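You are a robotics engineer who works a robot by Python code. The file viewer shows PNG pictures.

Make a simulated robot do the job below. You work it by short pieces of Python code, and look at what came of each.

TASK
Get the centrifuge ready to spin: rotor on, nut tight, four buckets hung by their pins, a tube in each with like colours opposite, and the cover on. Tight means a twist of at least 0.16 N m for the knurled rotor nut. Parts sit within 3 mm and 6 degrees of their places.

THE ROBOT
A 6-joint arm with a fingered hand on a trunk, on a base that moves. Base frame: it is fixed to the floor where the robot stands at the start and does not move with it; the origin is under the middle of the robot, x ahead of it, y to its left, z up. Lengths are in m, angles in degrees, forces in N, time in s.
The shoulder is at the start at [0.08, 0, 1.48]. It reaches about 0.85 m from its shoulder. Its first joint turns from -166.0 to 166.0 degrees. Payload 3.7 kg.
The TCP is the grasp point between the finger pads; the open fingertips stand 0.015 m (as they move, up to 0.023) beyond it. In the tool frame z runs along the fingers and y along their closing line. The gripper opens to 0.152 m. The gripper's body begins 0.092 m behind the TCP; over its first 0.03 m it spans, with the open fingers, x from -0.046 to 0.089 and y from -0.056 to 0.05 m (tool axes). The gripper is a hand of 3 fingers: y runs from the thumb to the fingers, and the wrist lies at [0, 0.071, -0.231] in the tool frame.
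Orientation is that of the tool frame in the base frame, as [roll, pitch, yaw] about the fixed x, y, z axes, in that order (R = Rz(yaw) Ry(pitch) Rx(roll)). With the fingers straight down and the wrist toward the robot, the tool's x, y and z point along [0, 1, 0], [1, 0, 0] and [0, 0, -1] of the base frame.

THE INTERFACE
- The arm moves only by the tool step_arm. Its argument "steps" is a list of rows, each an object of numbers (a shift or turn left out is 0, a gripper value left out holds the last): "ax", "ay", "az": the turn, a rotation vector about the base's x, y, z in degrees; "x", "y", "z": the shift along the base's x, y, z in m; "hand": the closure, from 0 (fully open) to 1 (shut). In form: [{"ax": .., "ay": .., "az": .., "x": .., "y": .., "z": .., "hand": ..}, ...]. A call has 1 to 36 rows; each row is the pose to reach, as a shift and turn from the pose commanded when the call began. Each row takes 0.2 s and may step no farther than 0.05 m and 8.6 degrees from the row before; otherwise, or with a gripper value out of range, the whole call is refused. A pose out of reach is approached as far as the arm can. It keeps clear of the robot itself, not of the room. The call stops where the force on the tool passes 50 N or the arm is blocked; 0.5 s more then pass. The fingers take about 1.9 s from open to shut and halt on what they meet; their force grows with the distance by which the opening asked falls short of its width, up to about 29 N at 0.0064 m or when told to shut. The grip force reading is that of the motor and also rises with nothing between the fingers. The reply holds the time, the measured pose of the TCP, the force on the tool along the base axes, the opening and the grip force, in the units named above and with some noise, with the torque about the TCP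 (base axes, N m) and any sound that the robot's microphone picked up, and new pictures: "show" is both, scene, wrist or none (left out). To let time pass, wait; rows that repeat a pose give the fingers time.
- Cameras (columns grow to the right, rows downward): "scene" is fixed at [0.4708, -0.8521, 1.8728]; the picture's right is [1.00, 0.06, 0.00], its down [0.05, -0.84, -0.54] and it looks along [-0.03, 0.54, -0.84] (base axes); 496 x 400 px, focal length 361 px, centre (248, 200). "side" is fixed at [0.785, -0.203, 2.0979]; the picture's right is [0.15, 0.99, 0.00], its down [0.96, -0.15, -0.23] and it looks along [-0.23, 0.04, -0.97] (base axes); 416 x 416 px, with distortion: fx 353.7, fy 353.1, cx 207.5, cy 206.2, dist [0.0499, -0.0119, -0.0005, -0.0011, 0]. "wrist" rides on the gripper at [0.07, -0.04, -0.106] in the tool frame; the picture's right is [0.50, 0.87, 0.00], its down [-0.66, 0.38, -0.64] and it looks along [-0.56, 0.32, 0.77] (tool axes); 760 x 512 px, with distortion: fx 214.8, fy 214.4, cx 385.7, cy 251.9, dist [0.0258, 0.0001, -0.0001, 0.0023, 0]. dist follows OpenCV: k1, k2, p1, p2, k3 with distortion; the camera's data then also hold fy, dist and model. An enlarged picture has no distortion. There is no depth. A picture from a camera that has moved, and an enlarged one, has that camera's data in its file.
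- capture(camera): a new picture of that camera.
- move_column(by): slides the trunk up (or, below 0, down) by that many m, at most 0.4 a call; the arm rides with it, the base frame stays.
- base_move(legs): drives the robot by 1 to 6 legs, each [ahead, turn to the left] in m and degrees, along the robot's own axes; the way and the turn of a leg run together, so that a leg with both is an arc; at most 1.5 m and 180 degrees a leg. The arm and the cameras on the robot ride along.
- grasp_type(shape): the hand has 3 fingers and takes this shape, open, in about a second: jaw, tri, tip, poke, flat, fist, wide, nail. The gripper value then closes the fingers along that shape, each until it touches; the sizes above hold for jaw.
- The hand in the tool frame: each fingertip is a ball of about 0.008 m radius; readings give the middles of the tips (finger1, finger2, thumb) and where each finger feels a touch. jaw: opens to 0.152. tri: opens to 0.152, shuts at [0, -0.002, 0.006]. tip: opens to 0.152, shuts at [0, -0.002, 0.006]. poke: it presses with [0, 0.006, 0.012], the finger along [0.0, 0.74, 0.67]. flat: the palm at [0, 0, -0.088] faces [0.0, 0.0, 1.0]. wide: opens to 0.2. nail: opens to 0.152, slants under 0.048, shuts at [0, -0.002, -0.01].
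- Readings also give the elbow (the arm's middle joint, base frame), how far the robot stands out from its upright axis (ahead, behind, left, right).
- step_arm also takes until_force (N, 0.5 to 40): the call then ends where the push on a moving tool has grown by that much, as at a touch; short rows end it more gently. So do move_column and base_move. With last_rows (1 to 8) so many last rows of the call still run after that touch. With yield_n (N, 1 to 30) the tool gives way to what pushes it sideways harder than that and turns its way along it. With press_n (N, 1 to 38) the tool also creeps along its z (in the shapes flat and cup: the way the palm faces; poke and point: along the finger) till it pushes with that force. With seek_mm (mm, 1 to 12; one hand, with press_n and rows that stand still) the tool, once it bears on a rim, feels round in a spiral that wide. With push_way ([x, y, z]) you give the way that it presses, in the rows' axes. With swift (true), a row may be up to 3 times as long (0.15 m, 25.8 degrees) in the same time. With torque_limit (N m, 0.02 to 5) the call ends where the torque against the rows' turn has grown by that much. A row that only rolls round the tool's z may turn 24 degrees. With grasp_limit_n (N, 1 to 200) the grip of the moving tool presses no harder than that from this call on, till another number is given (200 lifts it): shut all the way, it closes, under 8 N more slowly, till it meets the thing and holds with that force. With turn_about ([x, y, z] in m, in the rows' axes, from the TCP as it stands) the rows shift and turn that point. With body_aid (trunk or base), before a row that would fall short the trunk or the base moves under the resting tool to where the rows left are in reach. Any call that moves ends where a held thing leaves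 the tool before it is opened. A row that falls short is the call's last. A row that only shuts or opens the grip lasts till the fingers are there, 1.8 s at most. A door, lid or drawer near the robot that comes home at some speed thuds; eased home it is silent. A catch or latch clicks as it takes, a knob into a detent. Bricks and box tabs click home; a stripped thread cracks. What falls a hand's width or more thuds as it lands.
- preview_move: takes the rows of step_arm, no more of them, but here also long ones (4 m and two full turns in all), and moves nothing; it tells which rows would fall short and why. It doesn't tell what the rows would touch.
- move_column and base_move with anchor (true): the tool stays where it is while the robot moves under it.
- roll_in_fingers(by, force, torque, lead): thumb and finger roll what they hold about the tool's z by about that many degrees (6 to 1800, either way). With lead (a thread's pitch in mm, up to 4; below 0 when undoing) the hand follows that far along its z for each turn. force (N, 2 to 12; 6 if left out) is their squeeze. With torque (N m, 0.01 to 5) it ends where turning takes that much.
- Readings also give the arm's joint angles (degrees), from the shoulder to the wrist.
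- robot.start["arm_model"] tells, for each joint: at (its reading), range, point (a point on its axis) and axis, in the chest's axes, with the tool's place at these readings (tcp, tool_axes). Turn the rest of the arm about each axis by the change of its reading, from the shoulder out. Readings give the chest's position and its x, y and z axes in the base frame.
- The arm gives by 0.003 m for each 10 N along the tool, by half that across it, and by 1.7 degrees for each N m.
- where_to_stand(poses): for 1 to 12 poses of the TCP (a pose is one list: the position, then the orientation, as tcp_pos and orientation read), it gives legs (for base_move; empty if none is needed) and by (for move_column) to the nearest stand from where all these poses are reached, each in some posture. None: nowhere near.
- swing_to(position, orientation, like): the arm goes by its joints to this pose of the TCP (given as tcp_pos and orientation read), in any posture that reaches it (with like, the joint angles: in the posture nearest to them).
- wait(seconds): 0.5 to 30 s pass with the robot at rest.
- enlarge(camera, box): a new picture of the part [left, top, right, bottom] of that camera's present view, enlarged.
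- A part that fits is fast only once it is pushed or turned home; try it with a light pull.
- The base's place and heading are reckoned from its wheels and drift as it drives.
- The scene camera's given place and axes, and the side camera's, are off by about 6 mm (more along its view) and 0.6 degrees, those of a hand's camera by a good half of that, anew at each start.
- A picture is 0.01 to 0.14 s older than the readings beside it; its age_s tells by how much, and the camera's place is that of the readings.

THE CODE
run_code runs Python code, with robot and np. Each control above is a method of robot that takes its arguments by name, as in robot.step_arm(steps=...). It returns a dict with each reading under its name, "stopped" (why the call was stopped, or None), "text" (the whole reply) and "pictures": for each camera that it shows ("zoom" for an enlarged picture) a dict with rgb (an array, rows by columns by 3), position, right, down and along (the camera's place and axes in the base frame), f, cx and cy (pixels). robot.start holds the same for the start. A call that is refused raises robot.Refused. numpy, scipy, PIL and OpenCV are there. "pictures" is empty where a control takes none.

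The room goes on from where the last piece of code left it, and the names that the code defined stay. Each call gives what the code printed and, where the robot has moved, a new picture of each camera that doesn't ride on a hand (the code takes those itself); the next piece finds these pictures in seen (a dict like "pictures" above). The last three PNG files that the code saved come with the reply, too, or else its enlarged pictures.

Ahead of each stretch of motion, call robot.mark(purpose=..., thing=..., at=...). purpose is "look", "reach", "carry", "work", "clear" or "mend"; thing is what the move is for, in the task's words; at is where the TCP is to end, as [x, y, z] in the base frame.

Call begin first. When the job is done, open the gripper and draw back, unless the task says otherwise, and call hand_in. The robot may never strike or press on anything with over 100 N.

Request:
begin()

```text
The code runs in /workdir/runs/start0.
time_s: 0.0
tcp_pos: [-0.017, -0.4735, 1.1215]
orientation: [180.0, -0.1, 90.0]
contact_force: [0.3, 0.8, 0.0]
torque: [0.03, 0.01, 0.01]
gripper_width: 0.1517
grip_force: 0.0
shape: jaw
fingertips: [[0.0736, 0.0418, 0.0065], [-0.073, 0.0414, 0.0058], [0.0005, -0.0837, 0.0052]]
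joint angles: [93.2, 38.2, 0.0, 86.4, -44.6, -113.9, -115.9]
elbow: [0.0668, -0.2374, 1.2313]
trunk travel left (down, up): [-0.84, 0.0]
robot x, y, heading: [-0.0032, 0.0017, 0.1]
stands out: [0.268, 0.268, 0.304, 0.559]
chest position: [0.0003, 0.0004, 1.4796]
chest axes: [[1.0, 0.0, 0.0], [0.0, 1.0, 0.0002], [0.0, -0.0002, 1.0]]
at 0 s; pictures: scene, side
```

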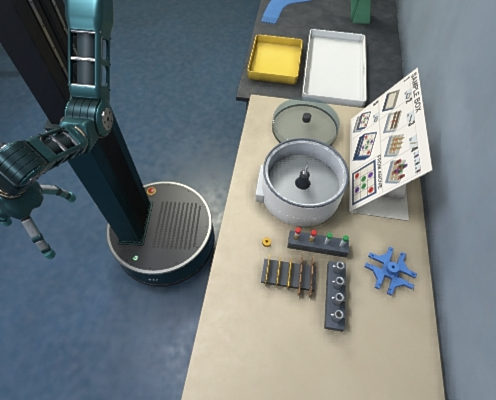

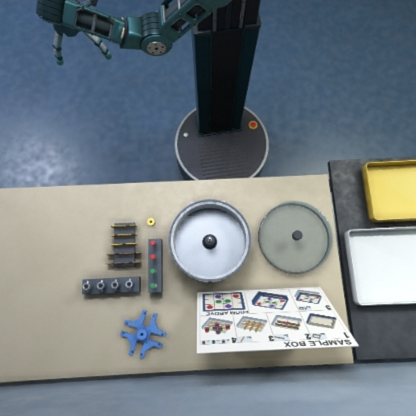

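```python
import json
print({k:v for k,v in robot.start.items() if k not in('pictures',)})
from PIL import Image
def sv(p,n): Image.fromarray(p['rgb']).save(n)
for c,p in robot.start['pictures'].items():
    print(c,{k:v for k,v in p.items() if k!='rgb'})
r=robot.enlarge(camera='scene',box=[250,200,430,345]); z=r['pictures']['zoom']; sv(z,'a.png'); print(z['rgb'].shape,{k:v for k,v in z.items() if k!='rgb'})
r=robot.enlarge(camera='scene',box=[245,60,435,230]); sv(r['pictures']['zoom'],'b.png')
r=robot.enlarge(camera='side',box=[70,200,190,370]); sv(r['pictures']['zoom'],'c.png')
```

```text
{'stopped': None, 'text': 'time_s: 0.0\ntcp_pos: [-0.017, -0.4735, 1.1215]\norientation: [180.0, -0.1, 90.0]\ncontact_force: [0.3, 0.8, 0.0]\ntorque: [0.03, 0.01, 0.01]\ngripper_width: 0.1517\ngrip_force: 0.0\nshape: jaw\nfingertips: [[0.0736, 0.0418, 0.0065], [-0.073, 0.0414, 0.0058], [0.0005, -0.0837, 0.0052]]\njoint angles: [93.2, 38.2, 0.0, 86.4, -44.6, -113.9, -115.9]\nelbow: [0.0668, -0.2374, 1.2313]\ntrunk travel left (down, up): [-0.84, 0.0]\nrobot x, y, heading: [-0.0032, 0.0017, 0.1]\nstands out: [0.268, 0.268, 0.304, 0.559]\nchest position: [0.0003, 0.0004, 1.4796]\nchest axes: [[1.0, 0.0, 0.0], [0.0, 1.0, 0.0002], [0.0, -0.0002, 1.0]]', 'time_s': 0.0, 'tcp_pos': [-0.017, -0.4735, 1.1215], 'orientation': [180.0, -0.1, 90.0], 'contact_force': [0.3, 0.8, 0.0], 'torque': [0.03, 0.01, 0.01], 'gripper_width': 0.1517, 'grip_force': 0.0, 'shape': 'jaw', 'fingertips': [[0.0736, 0.0418, 0.0065], [-0.073, 0.0414, 0.0058], [0.0005, -0.0837, 0.0052]], 'joint angles': [93.2, 38.2, 0.0, 86.4, -44.6, -113.9, -115.9], 'elbow': [0.0668, -0.2374, 1.2313], 'trunk travel left (down, up)': [-0.84, 0.0], 'robot x, y, heading': [-0.0032, 0.0017, 0.1], 'stands out': [0.268, 0.268, 0.304, 0.559],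 'chest position': [0.0003, 0.0004, 1.4796], 'chest axes': [[1.0, 0.0, 0.0], [0.0, 1.0, 0.0002], [0.0, -0.0002, 1.0]], 'arm_model': {'at': [93.19, 38.2, 0.0, 86.36, -44.58, -113.89, -115.93], 'range': [[-164.0, 164.0], [-66.0, 124.0], [0.0, 0.0], [2.0, 147.0], [-164.0, 164.0], [-115.0, 55.0], [-172.0, 172.0]], 'point': [[0.0801, 0.0003, 0.0983], [0.0801, 0.0002, 0.0001], [0.0765, -0.063, -0.0804], [0.0668, -0.238, -0.2465], [0.0618, -0.3267, -0.2278], [0.0536, -0.4731, -0.1269], [0.0087, -0.4731, -0.1805]], 'axis': [[0.0, -0.0002, -1.0], [-0.9984, 0.0557, 0.0], [0.0, 0.0, 0.0], [-0.9984, 0.0557, 0.0], [-0.0459, -0.8222, 0.5673], [-0.6889, 0.4373, 0.5781], [-0.6428, -0.0001, -0.766]], 'slides': [False, False, False, False, False, False, False], 'tcp': [-0.0171, -0.4731, -0.3574], 'tool_axes': [[0.0, 1.0, -0.0001], [1.0, 0.0, 0.0], [0.0, -0.0001, -1.0]]}}
scene {'position': array([ 0.4708, -0.8521,  1.8728]), 'right': array([0.9982, 0.0593, 0.    ]), 'down': array([ 0.05  , -0.8412, -0.5383]), 'along': array([-0.0319,  0.5374, -0.8427]), 'f': 360.7, 'cx': 248.0, 'cy': 200.0, 'age_s': 0.102}
wrist {'position': array([-0.057 , -0.4025,  1.2283]), 'right': array([ 0.8664,  0.4993, -0.    ]), 'down': array([ 0.3822, -0.6632,  0.6435]), 'along': array([ 0.3214, -0.5576, -0.7654]), 'f': 214.8, 'cx': 385.7, 'cy': 251.9, 'fy': 214.4, 'dist': array([ 0.0258,  0.0001, -0.0001,  0.0023,  0.    ]), 'model': 'radial', 'age_s': 0.106}
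side {'position': array([ 0.785 , -0.203 ,  2.0979]), 'right': array([0.1502, 0.9887, 0.    ]), 'down': array([ 0.9613, -0.1461, -0.2335]), 'along': array([-0.2309,  0.0351, -0.9723]), 'f': 353.7, 'cx': 207.5, 'cy': 206.2, 'fy': 353.1, 'dist': array([ 0.0499, -0.0119, -0.0005, -0.0011,  0.    ]), 'model': 'radial', 'age_s': 0.081}
(400, 496, 3) {'position': array([ 0.4708, -0.8521,  1.8728]), 'right': array([0.9982, 0.0593, 0.    ]), 'down': array([ 0.05  , -0.8412, -0.5383]), 'along': array([-0.0319,  0.5374, -0.8427]), 'f': 994.0, 'cx': -5.5, 'cy': 0.2, 'age_s': 0.102}
at 0 s; pictures: a.png, b.png, c.png
```

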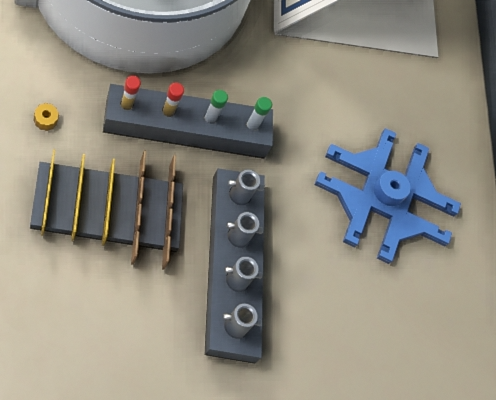

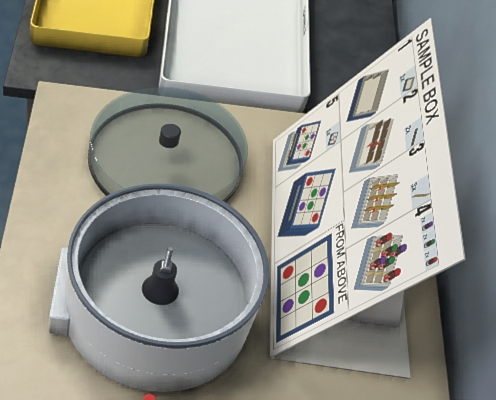

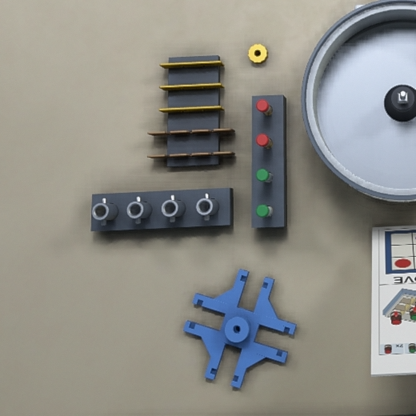

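```python
Z={}
def zoom(cam,cx,cy,name,w=None,scale=2):
    W,H={'scene':(496,400),'side':(416,416),'wrist':(760,512)}[cam]
    w=w or W/6
    h=w*H/W
    r=robot.enlarge(camera=cam,box=[int(round(cx-w/2)),int(round(cy-h/2)),int(round(cx+w/2)),int(round(cy+h/2))])
    z=r['pictures']['zoom']; Z[name]=z
    im=Image.fromarray(z['rgb']); im=im.resize((im.width*scale,im.height*scale),Image.BICUBIC); im.save(name+'.png')
    z['scale']=scale
    return z
zoom('scene',391,270,'sc_rotor'); zoom('side',143,334,'si_rotor'); zoom('scene',304,180,'sc_spin')
```

```text
at 0 s; pictures: sc_rotor.png, si_rotor.png, sc_spin.png
```

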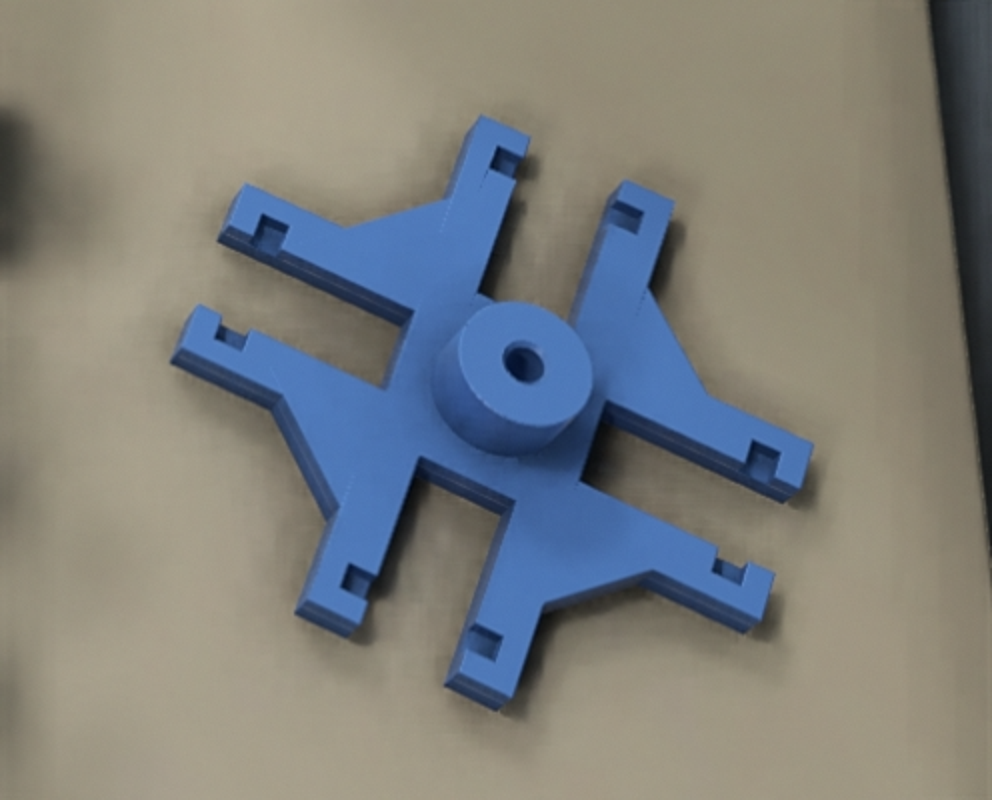

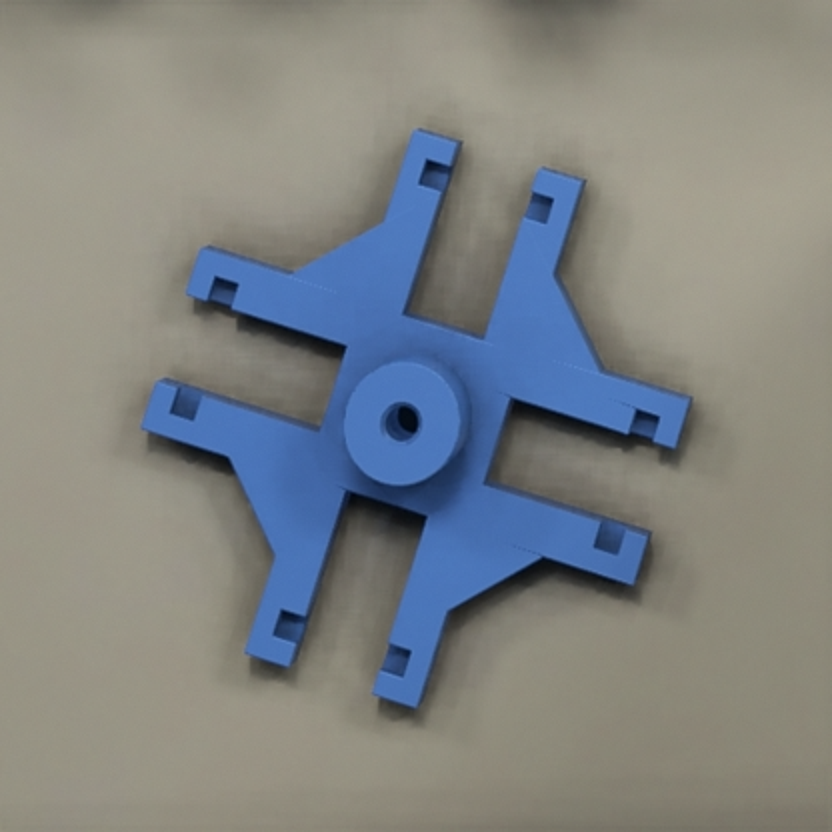

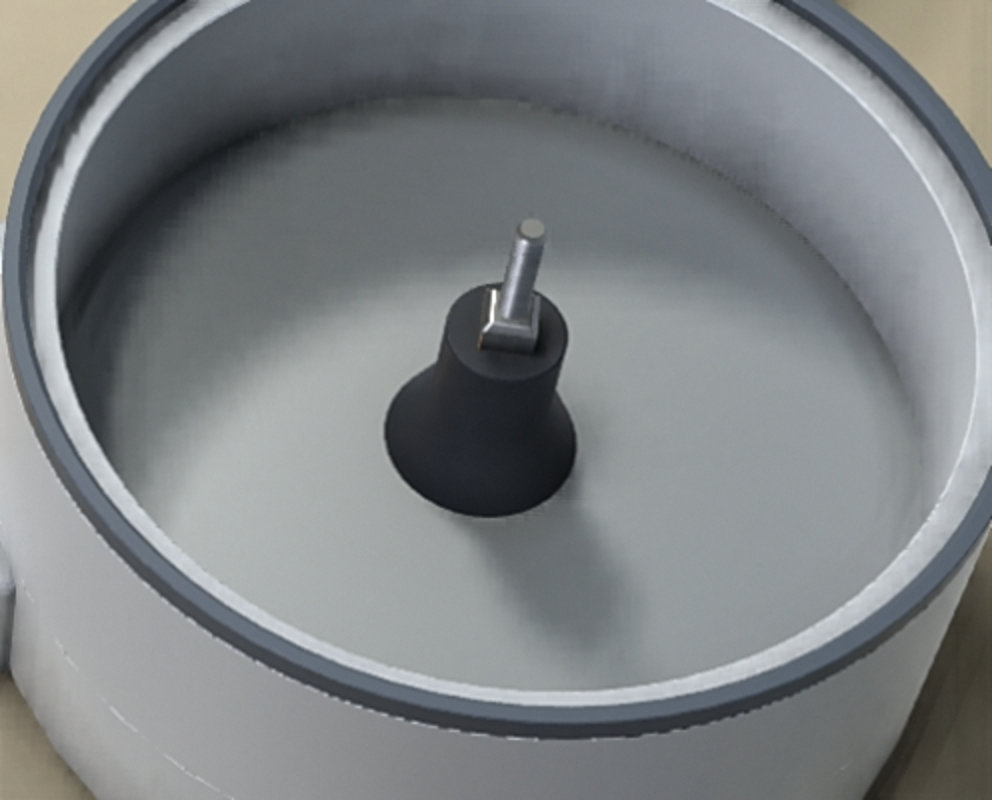

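```python
zoom('side',209,241,'si_spin'); zoom('side',111,287,'si_buck'); zoom('scene',338,293,'sc_buck',w=100)
```

```text
at 0 s; pictures: si_spin.png, si_buck.png, sc_buck.png
```

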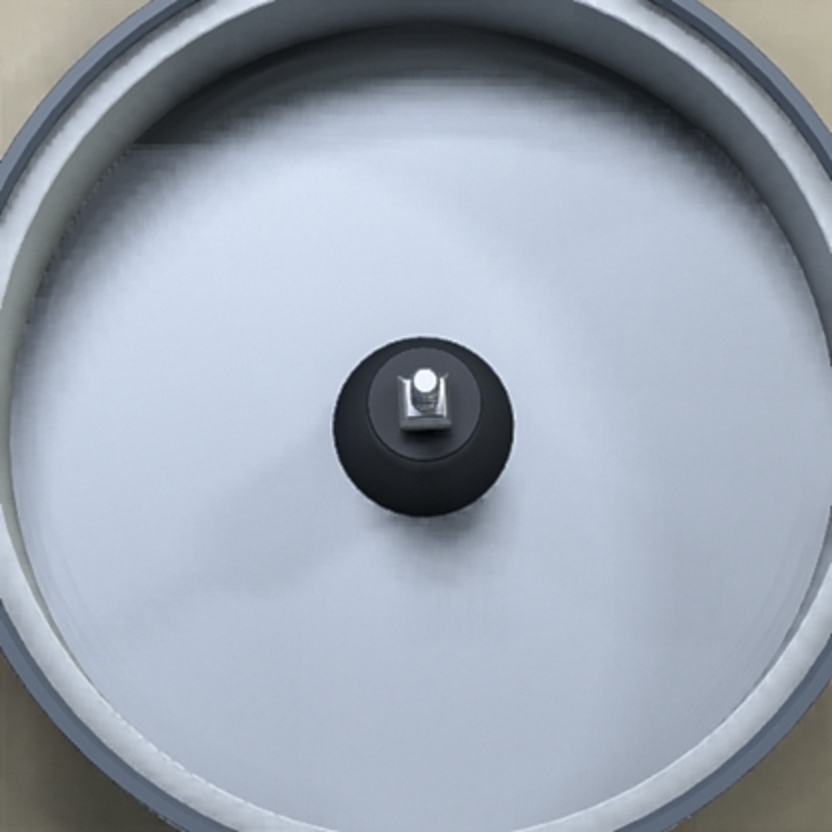

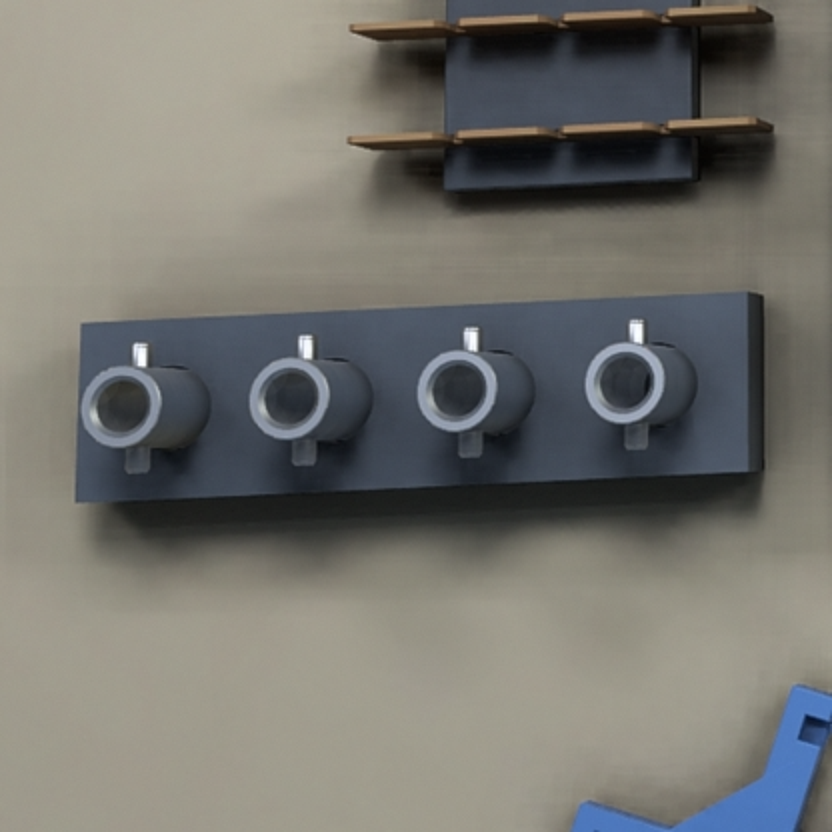

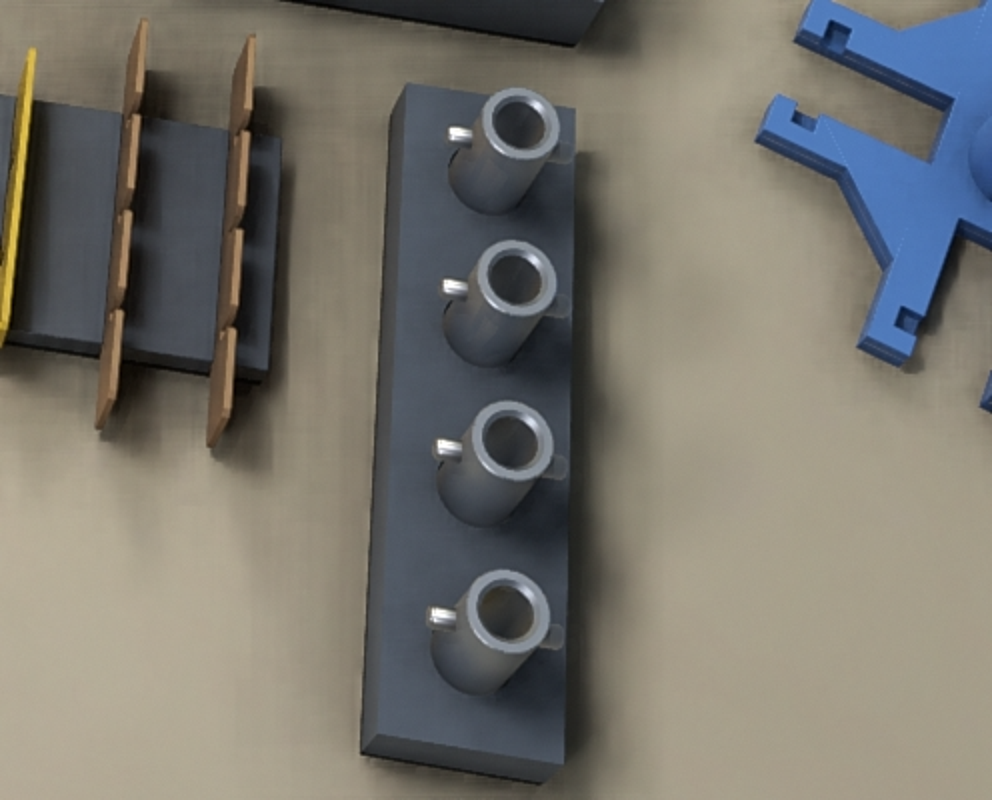

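```python
zoom('side',153,252,'si_tube',w=80); zoom('scene',320,240,'sc_tube'); zoom('scene',275,245,'sc_nut')
```

```text
at 0 s; pictures: si_tube.png, sc_tube.png, sc_nut.png
```

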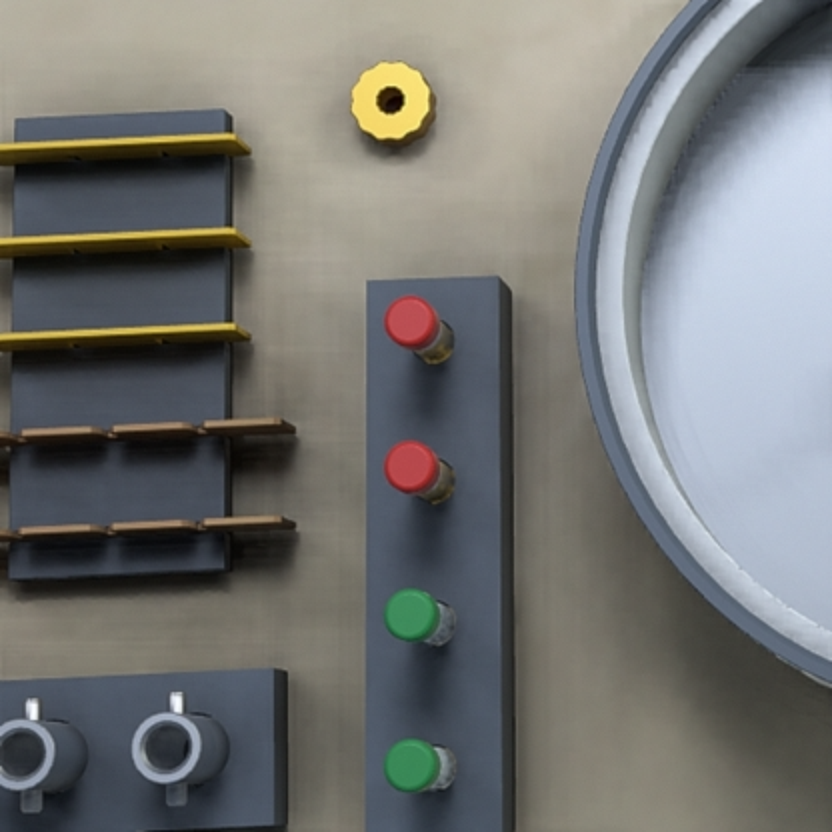

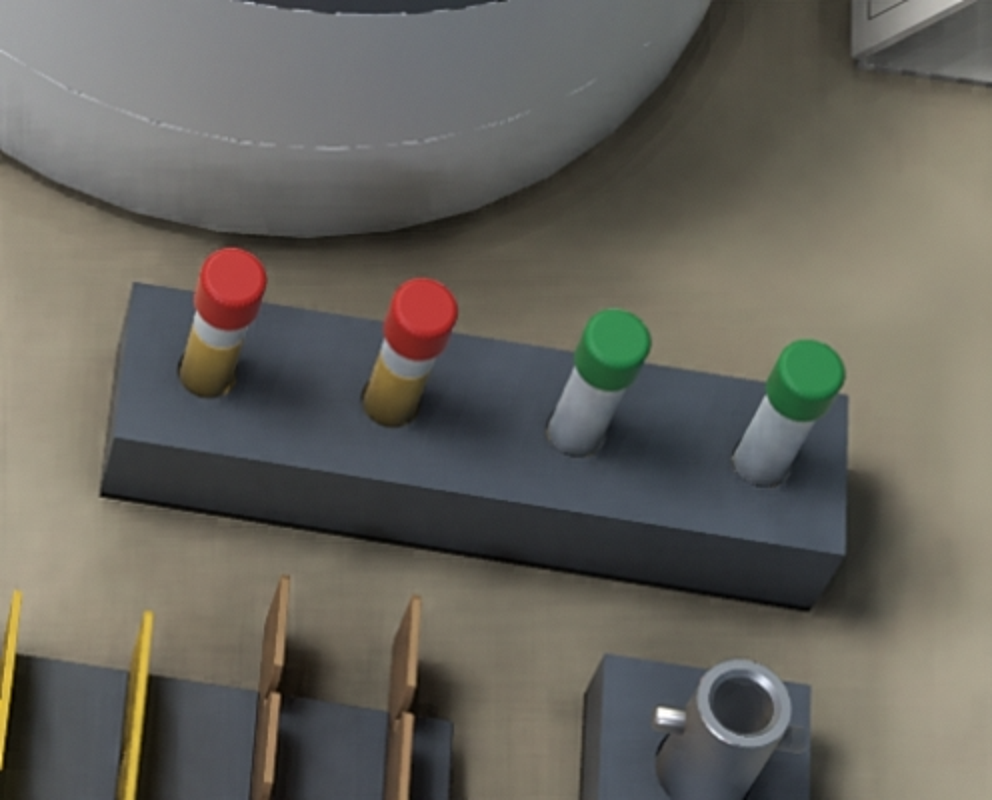

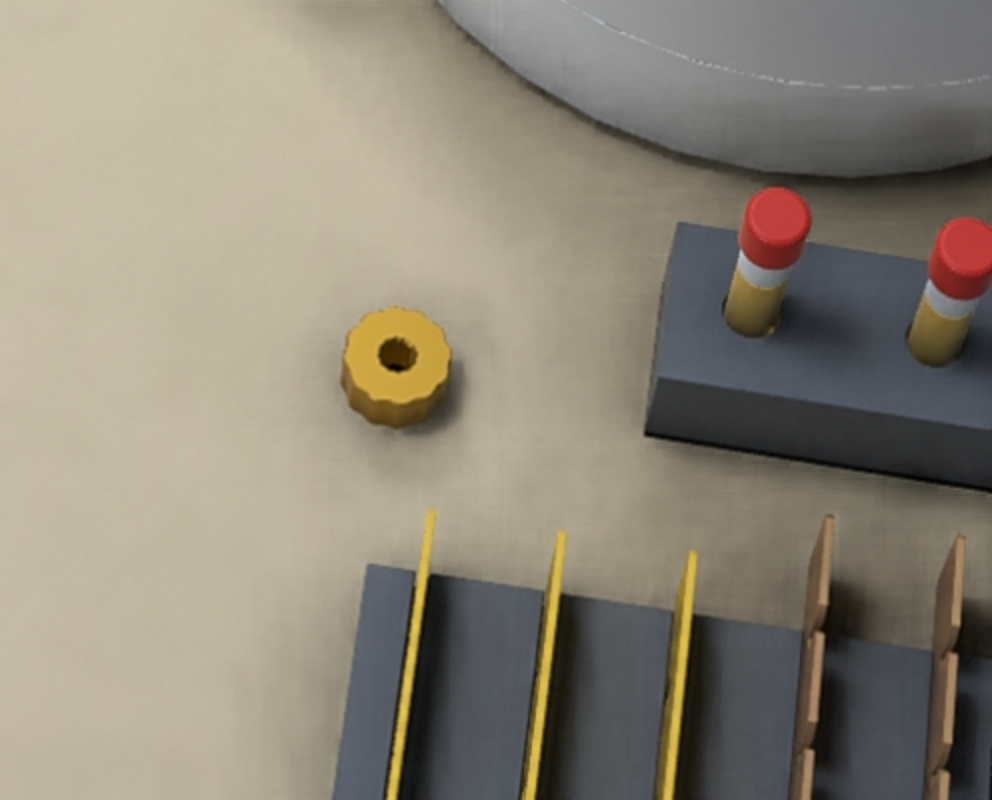

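```python
import cv2
from scipy.spatial.transform import Rotation as Rot
from scipy.optimize import least_squares
np.set_printoptions(precision=4,suppress=True,linewidth=150)
def ray(p,u,v):
    s=p.get('scale',1)
    u=(u+0.5)/s-0.5; v=(v+0.5)/s-0.5
    if 'dist' in p and p['dist'] is not None:
        K=np.array([[p['f'],0,p['cx']],[0,p.get('fy',p['f']),p['cy']],[0,0,1]])
        x,y=cv2.undistortPoints(np.array([[[u,v]]],float),K,np.array(p['dist'],float))[0,0]
    else:
        x=(u-p['cx'])/p['f']; y=(v-p['cy'])/p.get('fy',p['f'])
    d=x*np.array(p['right'])+y*np.array(p['down'])+np.array(p['along'])
    return np.array(p['position'],float),d/np.linalg.norm(d)
def tri(*rs):
    A=np.zeros((3,3));b=np.zeros(3)
    for o,d in rs:
        M=np.eye(3)-np.outer(d,d);A+=M;b+=M@o
    x=np.linalg.solve(A,b)
    return x,[round(1000*np.linalg.norm(np.cross(x-o,d)),1) for o,d in rs]
def onz(r,z):
    o,d=r; return o+d*(z-o[2])/d[2]
def proj(p,X):
    X=np.atleast_2d(X)-np.array(p['position'])
    c=np.stack([X@np.array(p['right']),X@np.array(p['down']),X@np.array(p['along'])],1)
    K=np.array([[p['f'],0,p['cx']],[0,p.get('fy',p['f']),p['cy']],[0,0,1]])
    d=np.array(p['dist'],float) if 'dist' in p else np.zeros(5)
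    uv=cv2.projectPoints(c,np.zeros(3),np.zeros(3),K,d)[0][:,0]
    s=p.get('scale',1)
    return (uv+0.5)*s-0.5
def T(n,a,ua,b,ub):
    x,e=tri(ray(Z[a],*ua),ray(Z[b],*ub)); print(n,x,e); return x
T('hub top','sc_rotor',(523,361),'si_rotor',(401,422))
T('stud top','sc_spin',(531,229),'si_spin',(425,380))
T('shoulder','sc_spin',(507,332),'si_spin',(424,403))
T('cone base','sc_spin',(481,437),'si_spin',(423,427))
for i,(a,b) in enumerate([((521,122),(625,383)),((517,277),(457,391)),((513,440),(289,399)),((508,610),(122,406))]): T('bucket%d'%i,'sc_buck',a,'si_buck',b)
T('pin0','sc_buck',(450,134),'si_buck',(637,321))
T('pin3','sc_buck',(429,616),'si_buck',(141,344))
for i,(a,b) in enumerate([((233,277),(411,321)),((425,308),(411,466)),((617,338),(411,614)),((809,369),(411,765))]): T('tube%d'%i,'sc_tube',a,'si_tube',b)
T('nut top','sc_nut',(397,354),'si_tube',(390,101))
T('tube rack top corner','sc_tube',(116,437),'si_tube',(368,282))
T('tube rack top corner2','sc_tube',(135,284),'si_tube',(499,276))
T('bucket rack top corner','sc_buck',(378,735),'si_buck',(82,324))
T('bucket rack top corner','sc_buck',(564,763),'si_buck',(76,501))
T('bucket rack top corner','sc_buck',(407,84),'si_buck',(749,292))
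T('bucket rack bot corner','sc_buck',(390,118),'si_buck',(764,295))
# rotor arm corners
for a,b in [((247,184),(586,181)),((201,305),(461,141)),((178,342),(417,130)),((483,116),(692,398)),((530,138),(678,446)),((627,181),(651,533)),((675,202),(635,583))]:
    T('rotor corner','sc_rotor',a,'si_rotor',b)
zoom('side',296,237,'si_cov',w=90); zoom('scene',306,122,'sc_cov'); zoom('side',209,241,'si_bowl',w=100)
```

```text
hub top [ 0.8779 -0.4288  0.8816] [np.float64(8.8), np.float64(8.8)]
stud top [ 0.6178 -0.1684  1.0035] [np.float64(9.4), np.float64(9.4)]
shoulder [ 0.6176 -0.1683  0.9601] [np.float64(9.5), np.float64(9.5)]
cone base [ 0.6173 -0.1682  0.9125] [np.float64(9.9), np.float64(9.9)]
bucket0 [ 0.7157 -0.4478  0.9176] [np.float64(8.8), np.float64(8.8)]
bucket1 [ 0.7111 -0.4936  0.9169] [np.float64(8.6), np.float64(8.6)]
bucket2 [ 0.7064 -0.5394  0.916 ] [np.float64(8.5), np.float64(8.5)]
bucket3 [ 0.7016 -0.5849  0.9153] [np.float64(8.3), np.float64(8.3)]
pin0 [ 0.6987 -0.4462  0.9022] [np.float64(8.7), np.float64(8.7)]
pin3 [ 0.6842 -0.5835  0.8997] [np.float64(8.6), np.float64(8.6)]
tube0 [ 0.5963 -0.3544  0.9381] [np.float64(9.2), np.float64(9.2)]
tube1 [ 0.642  -0.3597  0.9377] [np.float64(8.9), np.float64(8.9)]
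tube2 [ 0.6876 -0.3648  0.9375] [np.float64(8.8), np.float64(8.8)]
tube3 [ 0.7331 -0.37    0.9368] [np.float64(8.8), np.float64(8.8)]
nut top [ 0.5086 -0.3623  0.8676] [np.float64(10.1), np.float64(10.1)]
tube rack top corner [ 0.5731 -0.3738  0.887 ] [np.float64(9.4), np.float64(9.4)]
tube rack top corner2 [ 0.5778 -0.3307  0.8873] [np.float64(9.3), np.float64(9.3)]
bucket rack top corner [ 0.6741 -0.6086  0.8722] [np.float64(8.5), np.float64(8.5)]
bucket rack top corner [ 0.7232 -0.6132  0.8735] [np.float64(8.2), np.float64(8.2)]
bucket rack top corner [ 0.6934 -0.4195  0.8747] [np.float64(8.9), np.float64(8.9)]
bucket rack bot corner [ 0.6931 -0.4198  0.8493] [np.float64(9.0), np.float64(9.0)]
rotor corner [ 0.8243 -0.3753  0.8592] [np.float64(8.3), np.float64(8.3)]
rotor corner [ 0.8085 -0.4088  0.8593] [np.float64(8.1), np.float64(8.1)]
rotor corner [ 0.8026 -0.42    0.8604] [np.float64(9.3), np.float64(9.3)]
rotor corner [ 0.8862 -0.3529  0.86  ] [np.float64(8.1), np.float64(8.1)]
rotor corner [ 0.8978 -0.3582  0.8593] [np.float64(8.5), np.float64(8.5)]
rotor corner [ 0.9197 -0.3685  0.8594] [np.float64(7.9), np.float64(7.9)]
rotor corner [ 0.9313 -0.374   0.8599] [np.float64(8.5), np.float64(8.5)]
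at 0 s; pictures: si_cov.png, sc_cov.png, si_bowl.png
```

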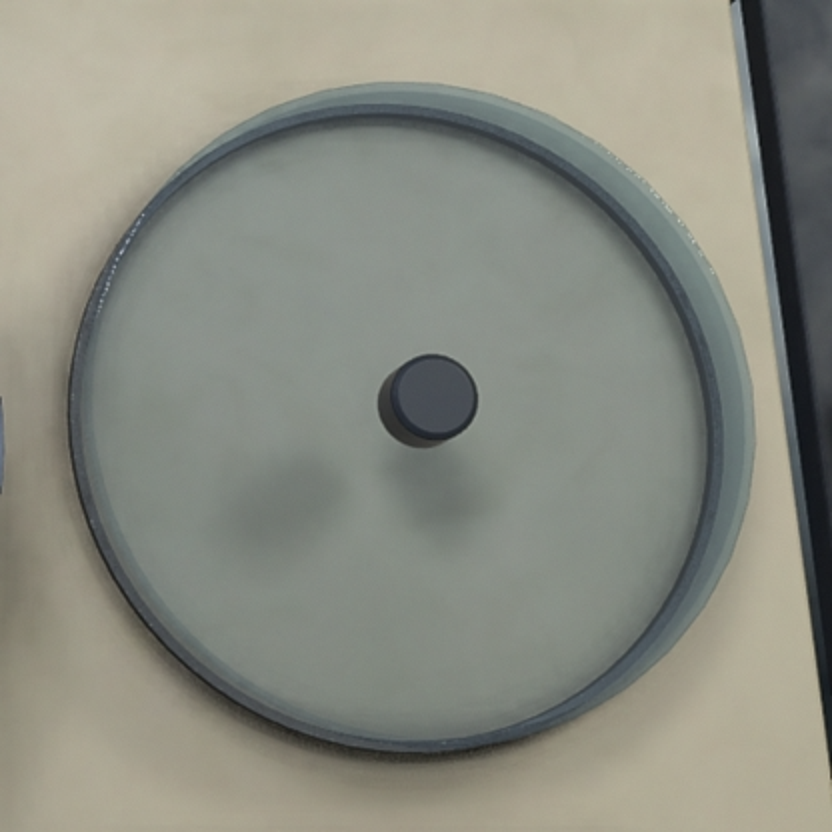

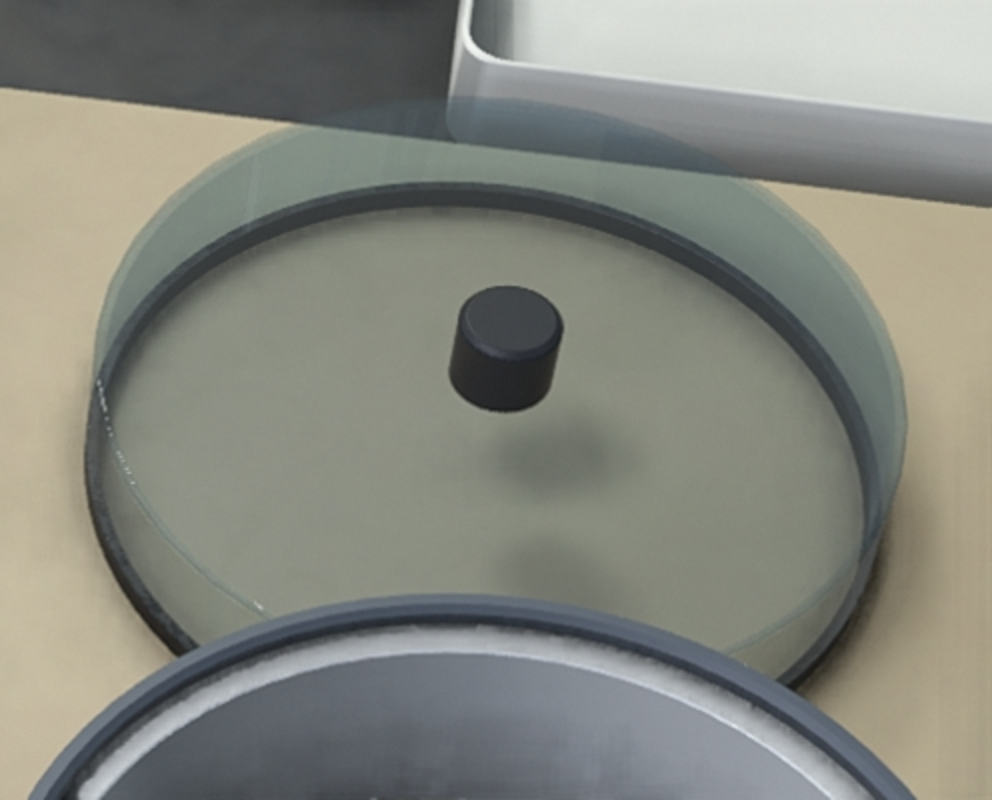

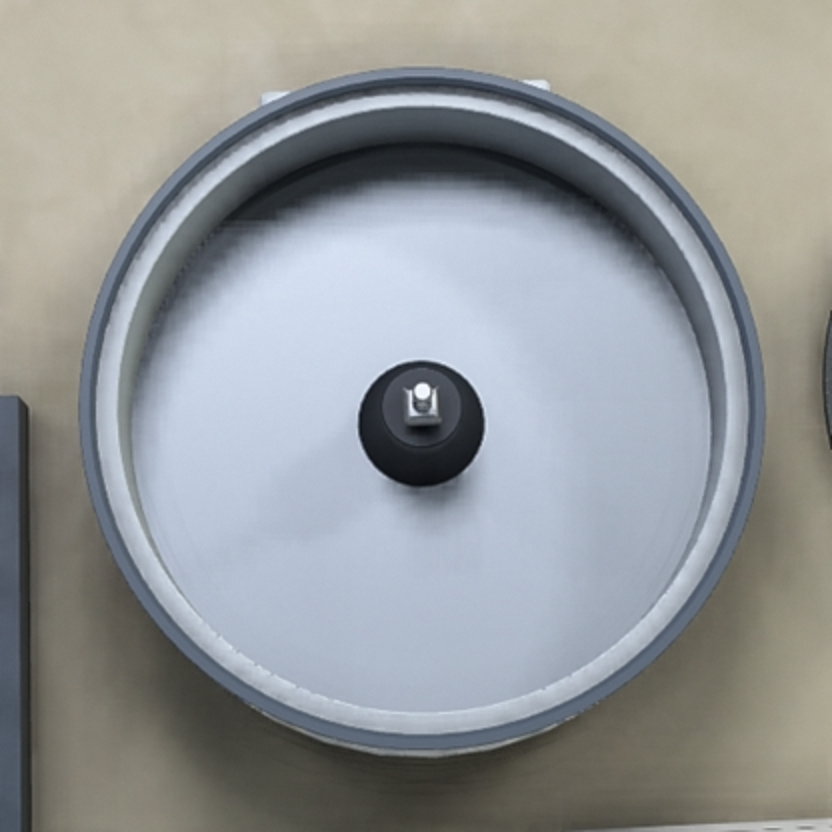

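```python
def ray(p,u,v):
    s=p.get('scale',1)
    u=u/s; v=v/s
    if 'dist' in p and p['dist'] is not None:
        K=np.array([[p['f'],0,p['cx']],[0,p.get('fy',p['f']),p['cy']],[0,0,1]])
        x,y=cv2.undistortPoints(np.array([[[u,v]]],float),K,np.array(p['dist'],float))[0,0]
    else:
        x=(u-p['cx'])/p['f']; y=(v-p['cy'])/p.get('fy',p['f'])
    d=x*np.array(p['right'])+y*np.array(p['down'])+np.array(p['along'])
    return np.array(p['position'],float),d/np.linalg.norm(d)
for n in ['si_rotor','sc_rotor','si_cov']: print({k:v for k,v in Z[n].items() if k!='rgb'})
zoom('scene',42,222,'sc_hand0'); zoom('side',80,45,'si_hand0',w=80)
r=robot.capture(camera='wrist'); sv(r['pictures']['wrist'],'w0.png'); print({k:v for k,v in r.items() if k not in('pictures',)})
```

```text
{'position': array([ 0.785 , -0.203 ,  2.0979]), 'right': array([0.1502, 0.9887, 0.    ]), 'down': array([ 0.9613, -0.1461, -0.2335]), 'along': array([-0.2309,  0.0351, -0.9723]), 'f': 2116.1, 'cx': 590.4, 'cy': -551.2, 'age_s': 0.081, 'scale': 2}
{'position': array([ 0.4708, -0.8521,  1.8728]), 'right': array([0.9982, 0.0593, 0.    ]), 'down': array([ 0.05  , -0.8412, -0.5383]), 'along': array([-0.0319,  0.5374, -0.8427]), 'f': 2181.9, 'cx': -617.0, 'cy': -223.4, 'age_s': 0.102, 'scale': 2}
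{'position': array([ 0.785 , -0.203 ,  2.0979]), 'right': array([0.1502, 0.9887, 0.    ]), 'down': array([ 0.9613, -0.1461, -0.2335]), 'along': array([-0.2309,  0.0351, -0.9723]), 'f': 1635.6, 'cx': -199.4, 'cy': 65.5, 'age_s': 0.081, 'scale': 2}
{'stopped': None, 'text': 'taken', 'taken': ''}
at 0 s; pictures: sc_hand0.png, si_hand0.png, w0.png
```

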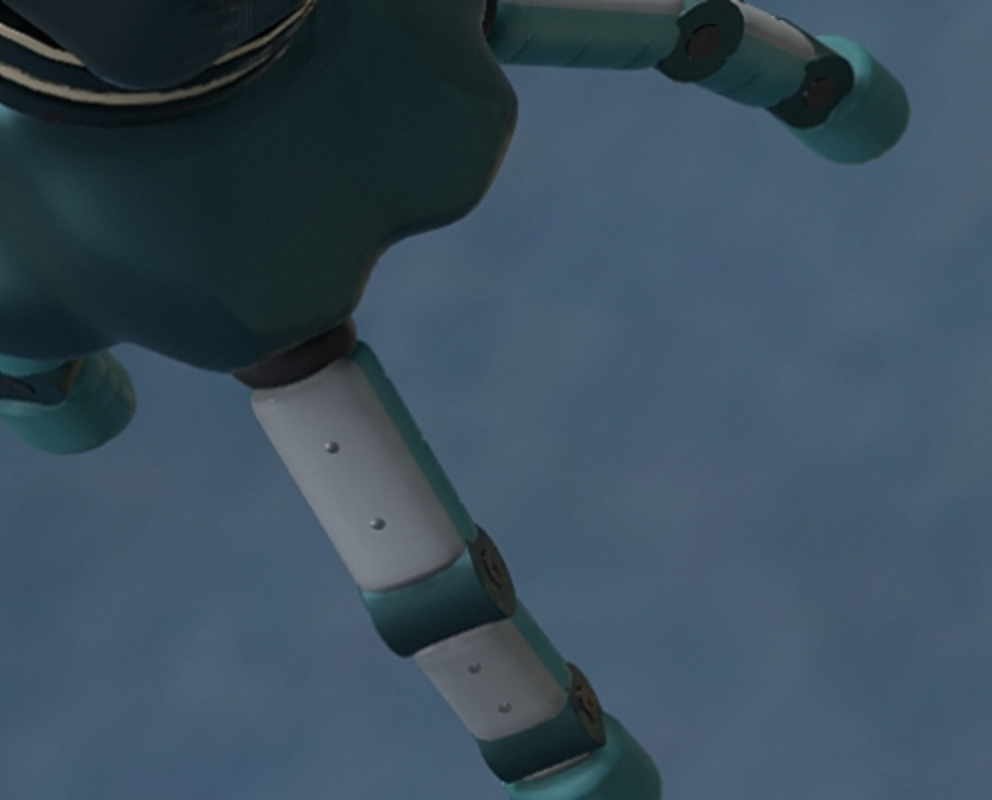

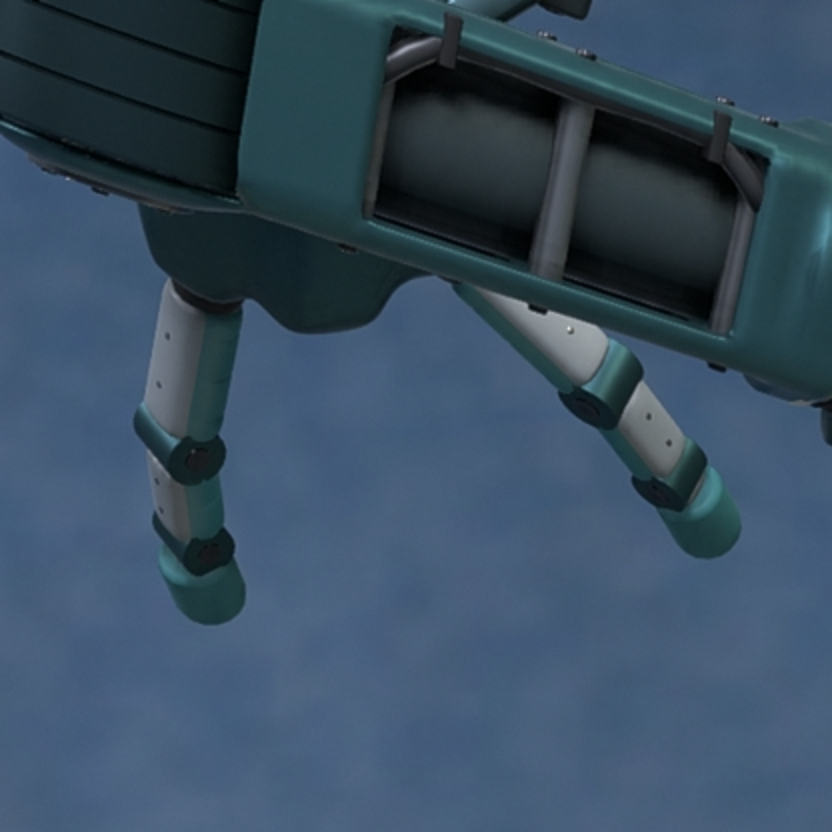

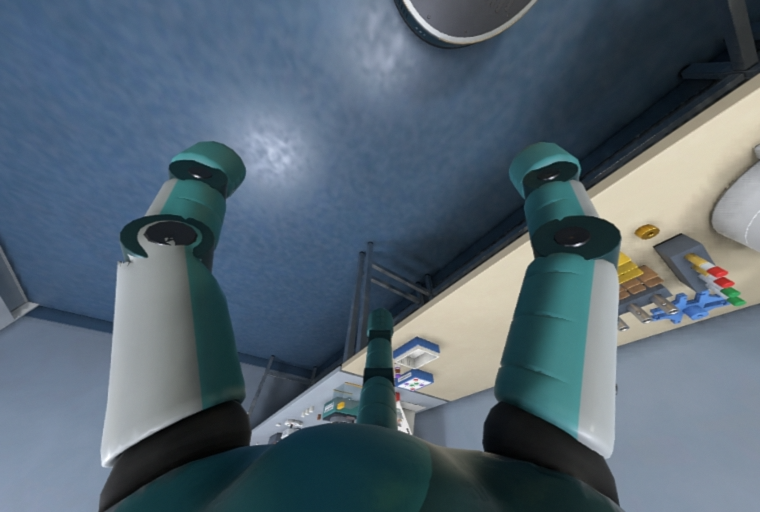

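```python
S=robot.start['pictures']; Z['sc']=S['scene']; Z['si']=S['side']
T('card far top','sc',(417,68),'si',(358,345))
T('card near top','sc',(430,171),'si',(197,353))
T('card near bot','sc',(349,212),'si',(197,288))
T('table corner','sc',(250,96),'si',(328,175))
print(onz(ray(Z['sc'],181,399),0.85),onz(ray(Z['sc'],215,250),0.85),onz(ray(Z['si'],0,189),0.85))
T('knob top','sc_cov',(511,320),'si_cov',(434,396))
T('knob bot','sc_cov',(503,373),'si_cov',(420,406))
AM=robot.start['arm_model']
idx=[0,1,3,4,5,6]
def fk(q):
    R=np.eye(3);t=np.zeros(3);pts=[]
    for k,i in enumerate(idx):
        a=np.array(AM['axis'][i]);a=a/np.linalg.norm(a);p=np.array(AM['point'][i])
        pts.append(R@p+t)
        Ri=Rot.from_rotvec(a*np.radians(q[k]-AM['at'][i])).as_matrix()
        t=t+R@(p-Ri@p);R=R@Ri
    return R@np.array(AM['tcp'])+t,R@np.array(AM['tool_axes']).T,pts
lo=np.array([AM['range'][i][0] for i in idx]);hi=np.array([AM['range'][i][1] for i in idx])
q0=np.array([AM['at'][i] for i in idx])
def Rdown(yaw): return Rot.from_euler('xyz',[180,0,yaw],degrees=True).as_matrix()
def ik(p,R,q):
    def f(q):
        a,b,_=fk(q);return np.r_[(a-p),0.3*Rot.from_matrix(b@R.T).as_rotvec()]
    s=least_squares(f,np.clip(q,lo+.01,hi-.01),bounds=(lo,hi));return s.x,np.linalg.norm(s.fun)
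print(fk(q0))
chest=np.array([0,0,1.4796])
for name,p in dict(rotor=(0.878,-0.429,0.875),spin=(0.618,-0.168,1.0),buck=(0.70,-0.585,0.915),cov=(0.58,0.11,0.91)).items():
    for yaw in (-90,0,90,180):
        r=robot.where_to_stand(poses=[list(p)+[180,0,yaw]]); print(name,yaw,r['text'])
```

```text
card far top [0.9659 0.1631 1.1194] [np.float64(8.7), np.float64(8.7)]
card near top [ 0.9261 -0.2489  1.1096] [np.float64(9.0), np.float64(9.0)]
card near bot [ 0.7664 -0.2353  0.8616] [np.float64(3.0), np.float64(3.0)]
table corner [0.4224 0.3081 0.8423] [np.float64(13.9), np.float64(13.9)]
[ 0.3005 -0.7962  0.85  ] [ 0.3411 -0.389   0.85  ] [ 0.3132 -0.8886  0.85  ]
knob top [0.6392 0.1265 0.9254] [np.float64(10.6), np.float64(10.6)]
knob bot [0.6397 0.1267 0.9033] [np.float64(10.4), np.float64(10.4)]
(array([-0.0171, -0.4731, -0.3574]), array([[ 0.    ,  1.    ,  0.    ],
       [ 1.    ,  0.    , -0.0001],
       [-0.0001,  0.    , -1.    ]]), [array([0.0801, 0.0003, 0.0983]), array([0.0801, 0.0002, 0.0001]), array([ 0.0668, -0.238 , -0.2465]), array([ 0.0618, -0.3267, -0.2278]), array([ 0.0536, -0.4731, -0.1269]), array([ 0.0087, -0.4731, -0.1805])])
rotor -90 legs: [[0.0, -21.8], [0.4039, 0.0], [0.0, 21.8]]
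by: -0.2
rotor 0 legs: [[0.0, -54.5], [0.6452, 0.0], [0.0, 54.5]]
by: -0.2
rotor 90 legs: None
by: None
rotor 180 legs: [[0.0, -31.0], [0.4373, 0.0], [0.0, 31.0]]
by: -0.2
spin -90 legs: [[0.0, -45.0], [0.1061, 0.0], [0.0, 45.0]]
by: 0.0
spin 0 legs: [[0.0, -45.0], [0.2121, 0.0], [0.0, 45.0]]
by: 0.0
spin 90 legs: None
by: None
spin 180 legs: [[0.15, 0.0]]
by: 0.0
buck -90 legs: [[0.0, -45.0], [0.3182, 0.0], [0.0, 45.0]]
by: -0.3
buck 0 legs: [[0.0, -60.3], [0.6047, 0.0], [0.0, 60.3]]
by: 0.0
buck 90 legs: None
by: None
buck 180 legs: [[0.0, -45.0], [0.4243, 0.0], [0.0, 45.0]]
by: -0.1
cov -90 legs: []
by: -0.2
cov 0 legs: [[0.075, 0.0]]
by: -0.1
cov 90 legs: None
by: None
cov 180 legs: [[0.0, 18.4], [0.2372, 0.0], [0.0, -18.4]]
by: 0.0
at 0 s; pictures: scene, side
```

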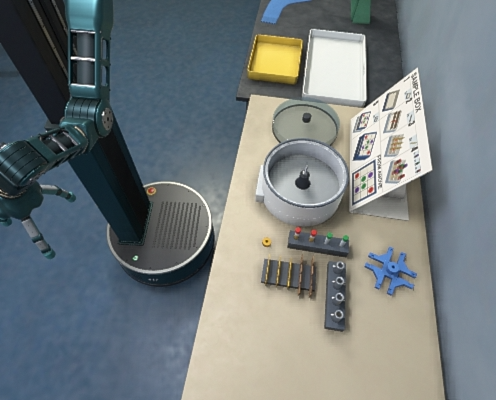

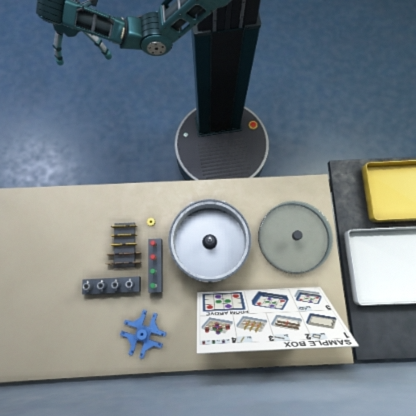

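```python
zoom('wrist',640,100,'w_under',w=240,scale=1); zoom('wrist',680,270,'w0_parts',w=160,scale=2); zoom('scene',150,200,'sc_base',w=200)
print({k:v for k,v in Z['w_under'].items() if k!='rgb'})
```

```text
{'position': array([-0.057 , -0.4025,  1.2283]), 'right': array([ 0.8664,  0.4993, -0.    ]), 'down': array([ 0.3822, -0.6632,  0.6435]), 'along': array([ 0.3214, -0.5576, -0.7654]), 'f': 692.9, 'cx': -385.4, 'cy': 723.3, 'age_s': 0.106, 'scale': 1}
at 0 s; pictures: w_under.png, w0_parts.png, sc_base.png
```

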